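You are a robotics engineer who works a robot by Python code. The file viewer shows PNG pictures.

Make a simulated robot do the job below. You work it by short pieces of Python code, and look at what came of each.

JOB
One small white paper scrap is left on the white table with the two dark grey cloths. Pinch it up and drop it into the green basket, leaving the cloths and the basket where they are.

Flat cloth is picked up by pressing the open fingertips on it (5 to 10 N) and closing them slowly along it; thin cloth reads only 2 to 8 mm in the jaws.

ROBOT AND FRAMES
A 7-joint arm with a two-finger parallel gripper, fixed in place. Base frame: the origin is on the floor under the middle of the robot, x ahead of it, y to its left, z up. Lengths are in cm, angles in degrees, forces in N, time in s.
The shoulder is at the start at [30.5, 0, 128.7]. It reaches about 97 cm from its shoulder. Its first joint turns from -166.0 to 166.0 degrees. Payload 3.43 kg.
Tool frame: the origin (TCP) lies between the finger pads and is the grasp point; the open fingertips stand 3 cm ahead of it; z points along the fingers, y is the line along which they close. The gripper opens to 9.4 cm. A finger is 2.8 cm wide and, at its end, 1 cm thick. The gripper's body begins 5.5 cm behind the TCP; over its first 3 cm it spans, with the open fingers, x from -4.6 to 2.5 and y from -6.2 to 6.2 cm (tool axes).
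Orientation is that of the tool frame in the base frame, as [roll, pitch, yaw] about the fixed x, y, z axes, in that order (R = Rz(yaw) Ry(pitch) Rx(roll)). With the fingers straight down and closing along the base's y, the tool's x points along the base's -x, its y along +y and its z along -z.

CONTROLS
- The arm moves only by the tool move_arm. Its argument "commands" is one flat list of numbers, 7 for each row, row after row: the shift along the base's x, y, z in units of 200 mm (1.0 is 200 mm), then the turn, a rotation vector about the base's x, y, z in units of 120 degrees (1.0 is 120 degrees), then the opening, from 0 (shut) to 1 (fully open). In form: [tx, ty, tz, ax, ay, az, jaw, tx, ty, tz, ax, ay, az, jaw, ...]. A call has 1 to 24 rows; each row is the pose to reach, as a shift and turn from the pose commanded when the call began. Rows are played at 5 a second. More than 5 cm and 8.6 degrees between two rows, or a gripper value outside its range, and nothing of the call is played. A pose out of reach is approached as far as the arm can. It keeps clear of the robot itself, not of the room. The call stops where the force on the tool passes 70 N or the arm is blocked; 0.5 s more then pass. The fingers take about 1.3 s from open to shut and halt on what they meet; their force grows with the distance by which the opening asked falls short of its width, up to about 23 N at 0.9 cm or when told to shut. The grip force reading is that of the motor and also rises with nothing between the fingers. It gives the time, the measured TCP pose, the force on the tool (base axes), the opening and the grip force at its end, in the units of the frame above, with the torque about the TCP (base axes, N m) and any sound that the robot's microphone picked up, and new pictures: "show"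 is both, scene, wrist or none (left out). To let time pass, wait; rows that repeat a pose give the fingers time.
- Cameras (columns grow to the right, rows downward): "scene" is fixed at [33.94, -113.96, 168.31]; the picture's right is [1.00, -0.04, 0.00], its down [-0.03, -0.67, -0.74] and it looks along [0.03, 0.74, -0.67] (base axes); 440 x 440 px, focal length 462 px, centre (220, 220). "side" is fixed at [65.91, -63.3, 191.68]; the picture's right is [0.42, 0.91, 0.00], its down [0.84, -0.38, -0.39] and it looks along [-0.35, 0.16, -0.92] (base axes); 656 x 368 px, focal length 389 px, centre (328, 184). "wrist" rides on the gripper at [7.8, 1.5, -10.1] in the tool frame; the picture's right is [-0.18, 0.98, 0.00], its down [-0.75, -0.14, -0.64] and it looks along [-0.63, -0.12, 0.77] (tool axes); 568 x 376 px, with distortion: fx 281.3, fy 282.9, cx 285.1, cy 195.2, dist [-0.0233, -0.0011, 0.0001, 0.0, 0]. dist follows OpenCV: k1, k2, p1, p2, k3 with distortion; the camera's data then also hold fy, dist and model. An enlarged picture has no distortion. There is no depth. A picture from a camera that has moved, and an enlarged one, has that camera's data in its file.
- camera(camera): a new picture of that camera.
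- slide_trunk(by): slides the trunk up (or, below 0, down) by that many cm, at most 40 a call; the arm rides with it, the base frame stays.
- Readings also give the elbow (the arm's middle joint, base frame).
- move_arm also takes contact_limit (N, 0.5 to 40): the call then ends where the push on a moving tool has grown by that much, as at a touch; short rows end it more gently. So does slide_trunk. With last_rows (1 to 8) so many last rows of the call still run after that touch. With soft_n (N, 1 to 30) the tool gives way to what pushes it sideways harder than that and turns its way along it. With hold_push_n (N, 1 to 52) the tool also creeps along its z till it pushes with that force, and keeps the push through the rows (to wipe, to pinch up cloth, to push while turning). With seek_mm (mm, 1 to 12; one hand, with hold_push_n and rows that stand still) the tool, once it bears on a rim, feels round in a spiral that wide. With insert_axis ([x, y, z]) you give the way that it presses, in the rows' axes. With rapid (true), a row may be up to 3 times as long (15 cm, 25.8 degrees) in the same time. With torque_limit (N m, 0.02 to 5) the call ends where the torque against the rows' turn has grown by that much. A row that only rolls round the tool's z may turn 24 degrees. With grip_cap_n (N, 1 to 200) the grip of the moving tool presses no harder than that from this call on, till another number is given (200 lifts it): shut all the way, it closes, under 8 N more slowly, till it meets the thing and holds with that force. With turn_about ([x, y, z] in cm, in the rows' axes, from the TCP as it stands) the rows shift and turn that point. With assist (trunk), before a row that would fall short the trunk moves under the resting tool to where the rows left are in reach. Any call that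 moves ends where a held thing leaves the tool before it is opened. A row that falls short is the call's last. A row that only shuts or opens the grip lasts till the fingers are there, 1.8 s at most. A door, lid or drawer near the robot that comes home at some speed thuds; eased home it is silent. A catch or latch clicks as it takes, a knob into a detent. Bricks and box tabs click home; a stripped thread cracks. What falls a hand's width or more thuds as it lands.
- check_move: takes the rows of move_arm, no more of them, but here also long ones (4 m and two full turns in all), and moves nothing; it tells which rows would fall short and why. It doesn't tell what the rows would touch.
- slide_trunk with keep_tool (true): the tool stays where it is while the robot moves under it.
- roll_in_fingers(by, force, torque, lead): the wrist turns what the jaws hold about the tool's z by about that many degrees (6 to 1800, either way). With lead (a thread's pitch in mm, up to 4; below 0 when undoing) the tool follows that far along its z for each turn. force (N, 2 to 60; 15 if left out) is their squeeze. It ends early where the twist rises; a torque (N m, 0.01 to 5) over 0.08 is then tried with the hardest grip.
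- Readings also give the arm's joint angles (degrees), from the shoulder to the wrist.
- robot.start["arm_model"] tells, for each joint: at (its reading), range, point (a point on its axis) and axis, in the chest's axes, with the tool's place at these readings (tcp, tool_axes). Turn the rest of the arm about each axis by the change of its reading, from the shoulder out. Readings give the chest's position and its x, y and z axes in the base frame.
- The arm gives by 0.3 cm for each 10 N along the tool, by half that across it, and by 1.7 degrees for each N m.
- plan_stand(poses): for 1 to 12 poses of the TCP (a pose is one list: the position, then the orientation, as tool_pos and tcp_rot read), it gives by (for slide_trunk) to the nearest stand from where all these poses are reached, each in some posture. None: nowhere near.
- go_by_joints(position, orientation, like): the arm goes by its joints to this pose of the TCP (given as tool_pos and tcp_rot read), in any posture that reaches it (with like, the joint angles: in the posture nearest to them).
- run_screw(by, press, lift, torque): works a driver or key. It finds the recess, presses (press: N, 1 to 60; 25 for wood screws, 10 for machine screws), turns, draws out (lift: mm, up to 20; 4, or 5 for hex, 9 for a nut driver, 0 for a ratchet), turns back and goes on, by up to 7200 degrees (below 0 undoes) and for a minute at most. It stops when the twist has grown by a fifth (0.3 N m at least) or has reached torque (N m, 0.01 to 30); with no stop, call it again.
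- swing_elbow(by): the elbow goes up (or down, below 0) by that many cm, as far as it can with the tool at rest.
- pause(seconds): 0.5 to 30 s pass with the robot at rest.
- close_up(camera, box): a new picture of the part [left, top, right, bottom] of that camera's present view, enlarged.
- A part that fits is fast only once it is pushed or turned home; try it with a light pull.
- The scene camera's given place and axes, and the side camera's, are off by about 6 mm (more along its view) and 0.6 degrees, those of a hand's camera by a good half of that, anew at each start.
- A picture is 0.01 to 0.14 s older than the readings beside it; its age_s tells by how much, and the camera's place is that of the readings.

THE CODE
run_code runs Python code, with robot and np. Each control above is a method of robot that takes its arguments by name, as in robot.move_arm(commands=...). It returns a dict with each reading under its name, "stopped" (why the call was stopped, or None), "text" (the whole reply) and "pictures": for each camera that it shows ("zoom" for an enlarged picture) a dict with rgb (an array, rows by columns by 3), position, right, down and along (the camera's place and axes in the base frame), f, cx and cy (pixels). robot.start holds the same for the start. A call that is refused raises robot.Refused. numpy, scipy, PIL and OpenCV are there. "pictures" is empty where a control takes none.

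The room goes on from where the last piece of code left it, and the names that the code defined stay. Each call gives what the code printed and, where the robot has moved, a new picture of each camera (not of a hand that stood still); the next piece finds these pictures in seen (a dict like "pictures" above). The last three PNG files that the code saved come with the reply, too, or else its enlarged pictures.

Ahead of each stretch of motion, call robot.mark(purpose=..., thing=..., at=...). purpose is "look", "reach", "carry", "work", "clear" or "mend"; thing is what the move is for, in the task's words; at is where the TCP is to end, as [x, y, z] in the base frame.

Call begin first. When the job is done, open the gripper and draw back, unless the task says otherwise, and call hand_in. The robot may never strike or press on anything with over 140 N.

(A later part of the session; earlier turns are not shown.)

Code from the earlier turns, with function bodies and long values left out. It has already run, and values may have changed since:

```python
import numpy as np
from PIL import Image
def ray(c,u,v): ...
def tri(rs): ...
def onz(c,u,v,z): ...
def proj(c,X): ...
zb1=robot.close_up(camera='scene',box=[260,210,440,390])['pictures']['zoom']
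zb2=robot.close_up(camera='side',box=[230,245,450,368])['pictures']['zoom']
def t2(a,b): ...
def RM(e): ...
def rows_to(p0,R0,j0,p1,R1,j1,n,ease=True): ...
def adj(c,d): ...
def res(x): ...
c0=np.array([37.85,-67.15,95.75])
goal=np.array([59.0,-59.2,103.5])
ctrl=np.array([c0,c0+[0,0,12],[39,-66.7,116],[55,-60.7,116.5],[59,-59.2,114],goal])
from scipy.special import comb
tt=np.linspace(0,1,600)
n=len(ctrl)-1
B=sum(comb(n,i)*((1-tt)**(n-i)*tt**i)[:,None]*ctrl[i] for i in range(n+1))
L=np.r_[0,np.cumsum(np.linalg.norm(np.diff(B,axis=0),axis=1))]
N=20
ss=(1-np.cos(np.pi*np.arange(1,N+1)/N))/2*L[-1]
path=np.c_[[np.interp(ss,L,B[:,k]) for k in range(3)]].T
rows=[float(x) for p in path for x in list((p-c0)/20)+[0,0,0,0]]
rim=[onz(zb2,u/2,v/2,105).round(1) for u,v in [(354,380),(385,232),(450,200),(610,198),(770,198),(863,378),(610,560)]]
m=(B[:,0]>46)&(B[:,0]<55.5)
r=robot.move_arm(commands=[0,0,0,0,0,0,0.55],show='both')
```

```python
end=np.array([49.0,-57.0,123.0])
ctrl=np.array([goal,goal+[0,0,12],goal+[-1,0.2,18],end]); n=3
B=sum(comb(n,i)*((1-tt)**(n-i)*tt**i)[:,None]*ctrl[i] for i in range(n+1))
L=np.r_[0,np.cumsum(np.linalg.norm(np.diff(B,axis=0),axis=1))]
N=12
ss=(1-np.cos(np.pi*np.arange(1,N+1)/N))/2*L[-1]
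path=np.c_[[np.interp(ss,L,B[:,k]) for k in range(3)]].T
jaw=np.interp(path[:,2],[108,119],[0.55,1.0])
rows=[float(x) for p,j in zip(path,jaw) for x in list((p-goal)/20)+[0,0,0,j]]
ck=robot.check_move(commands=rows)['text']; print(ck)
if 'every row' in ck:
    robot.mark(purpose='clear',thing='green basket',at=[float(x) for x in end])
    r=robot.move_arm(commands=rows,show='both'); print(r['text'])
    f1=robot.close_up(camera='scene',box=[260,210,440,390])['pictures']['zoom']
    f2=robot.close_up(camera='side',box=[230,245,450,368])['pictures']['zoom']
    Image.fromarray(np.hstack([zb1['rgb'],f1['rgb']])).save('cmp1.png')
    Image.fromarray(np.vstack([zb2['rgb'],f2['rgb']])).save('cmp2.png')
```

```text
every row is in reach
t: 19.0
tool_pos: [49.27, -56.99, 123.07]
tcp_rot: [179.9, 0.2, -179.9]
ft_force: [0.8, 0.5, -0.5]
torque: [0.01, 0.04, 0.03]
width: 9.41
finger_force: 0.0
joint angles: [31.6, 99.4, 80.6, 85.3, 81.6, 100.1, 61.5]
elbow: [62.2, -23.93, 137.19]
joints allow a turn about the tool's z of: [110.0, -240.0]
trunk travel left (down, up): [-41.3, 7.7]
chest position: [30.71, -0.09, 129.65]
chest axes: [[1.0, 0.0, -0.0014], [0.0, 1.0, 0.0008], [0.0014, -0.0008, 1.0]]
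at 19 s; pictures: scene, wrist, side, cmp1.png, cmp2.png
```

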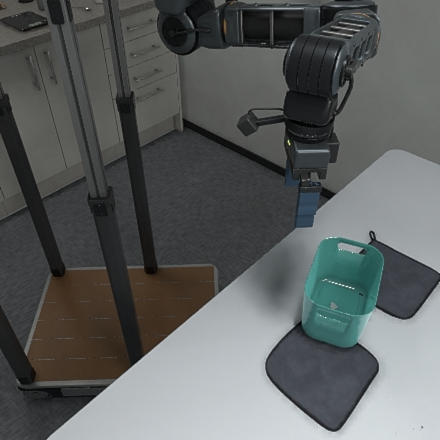

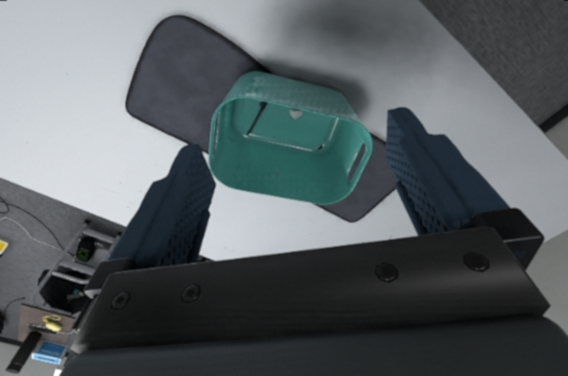

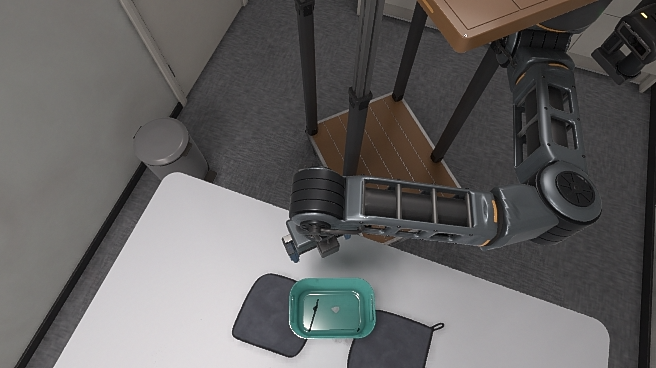

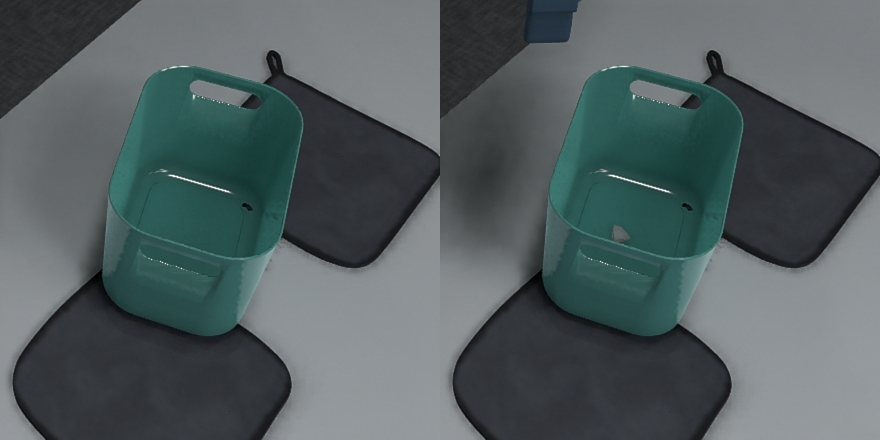

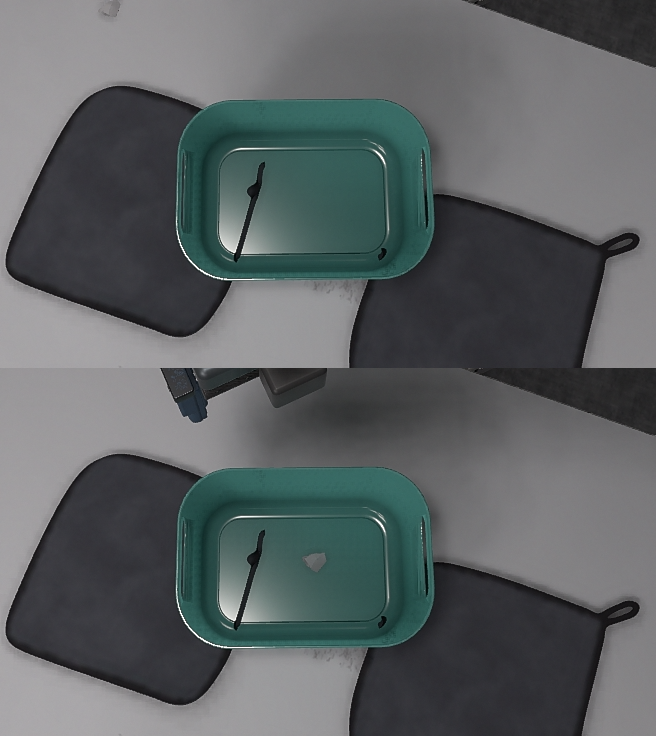

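Request:
hand_in()

```text
Handed in.
```

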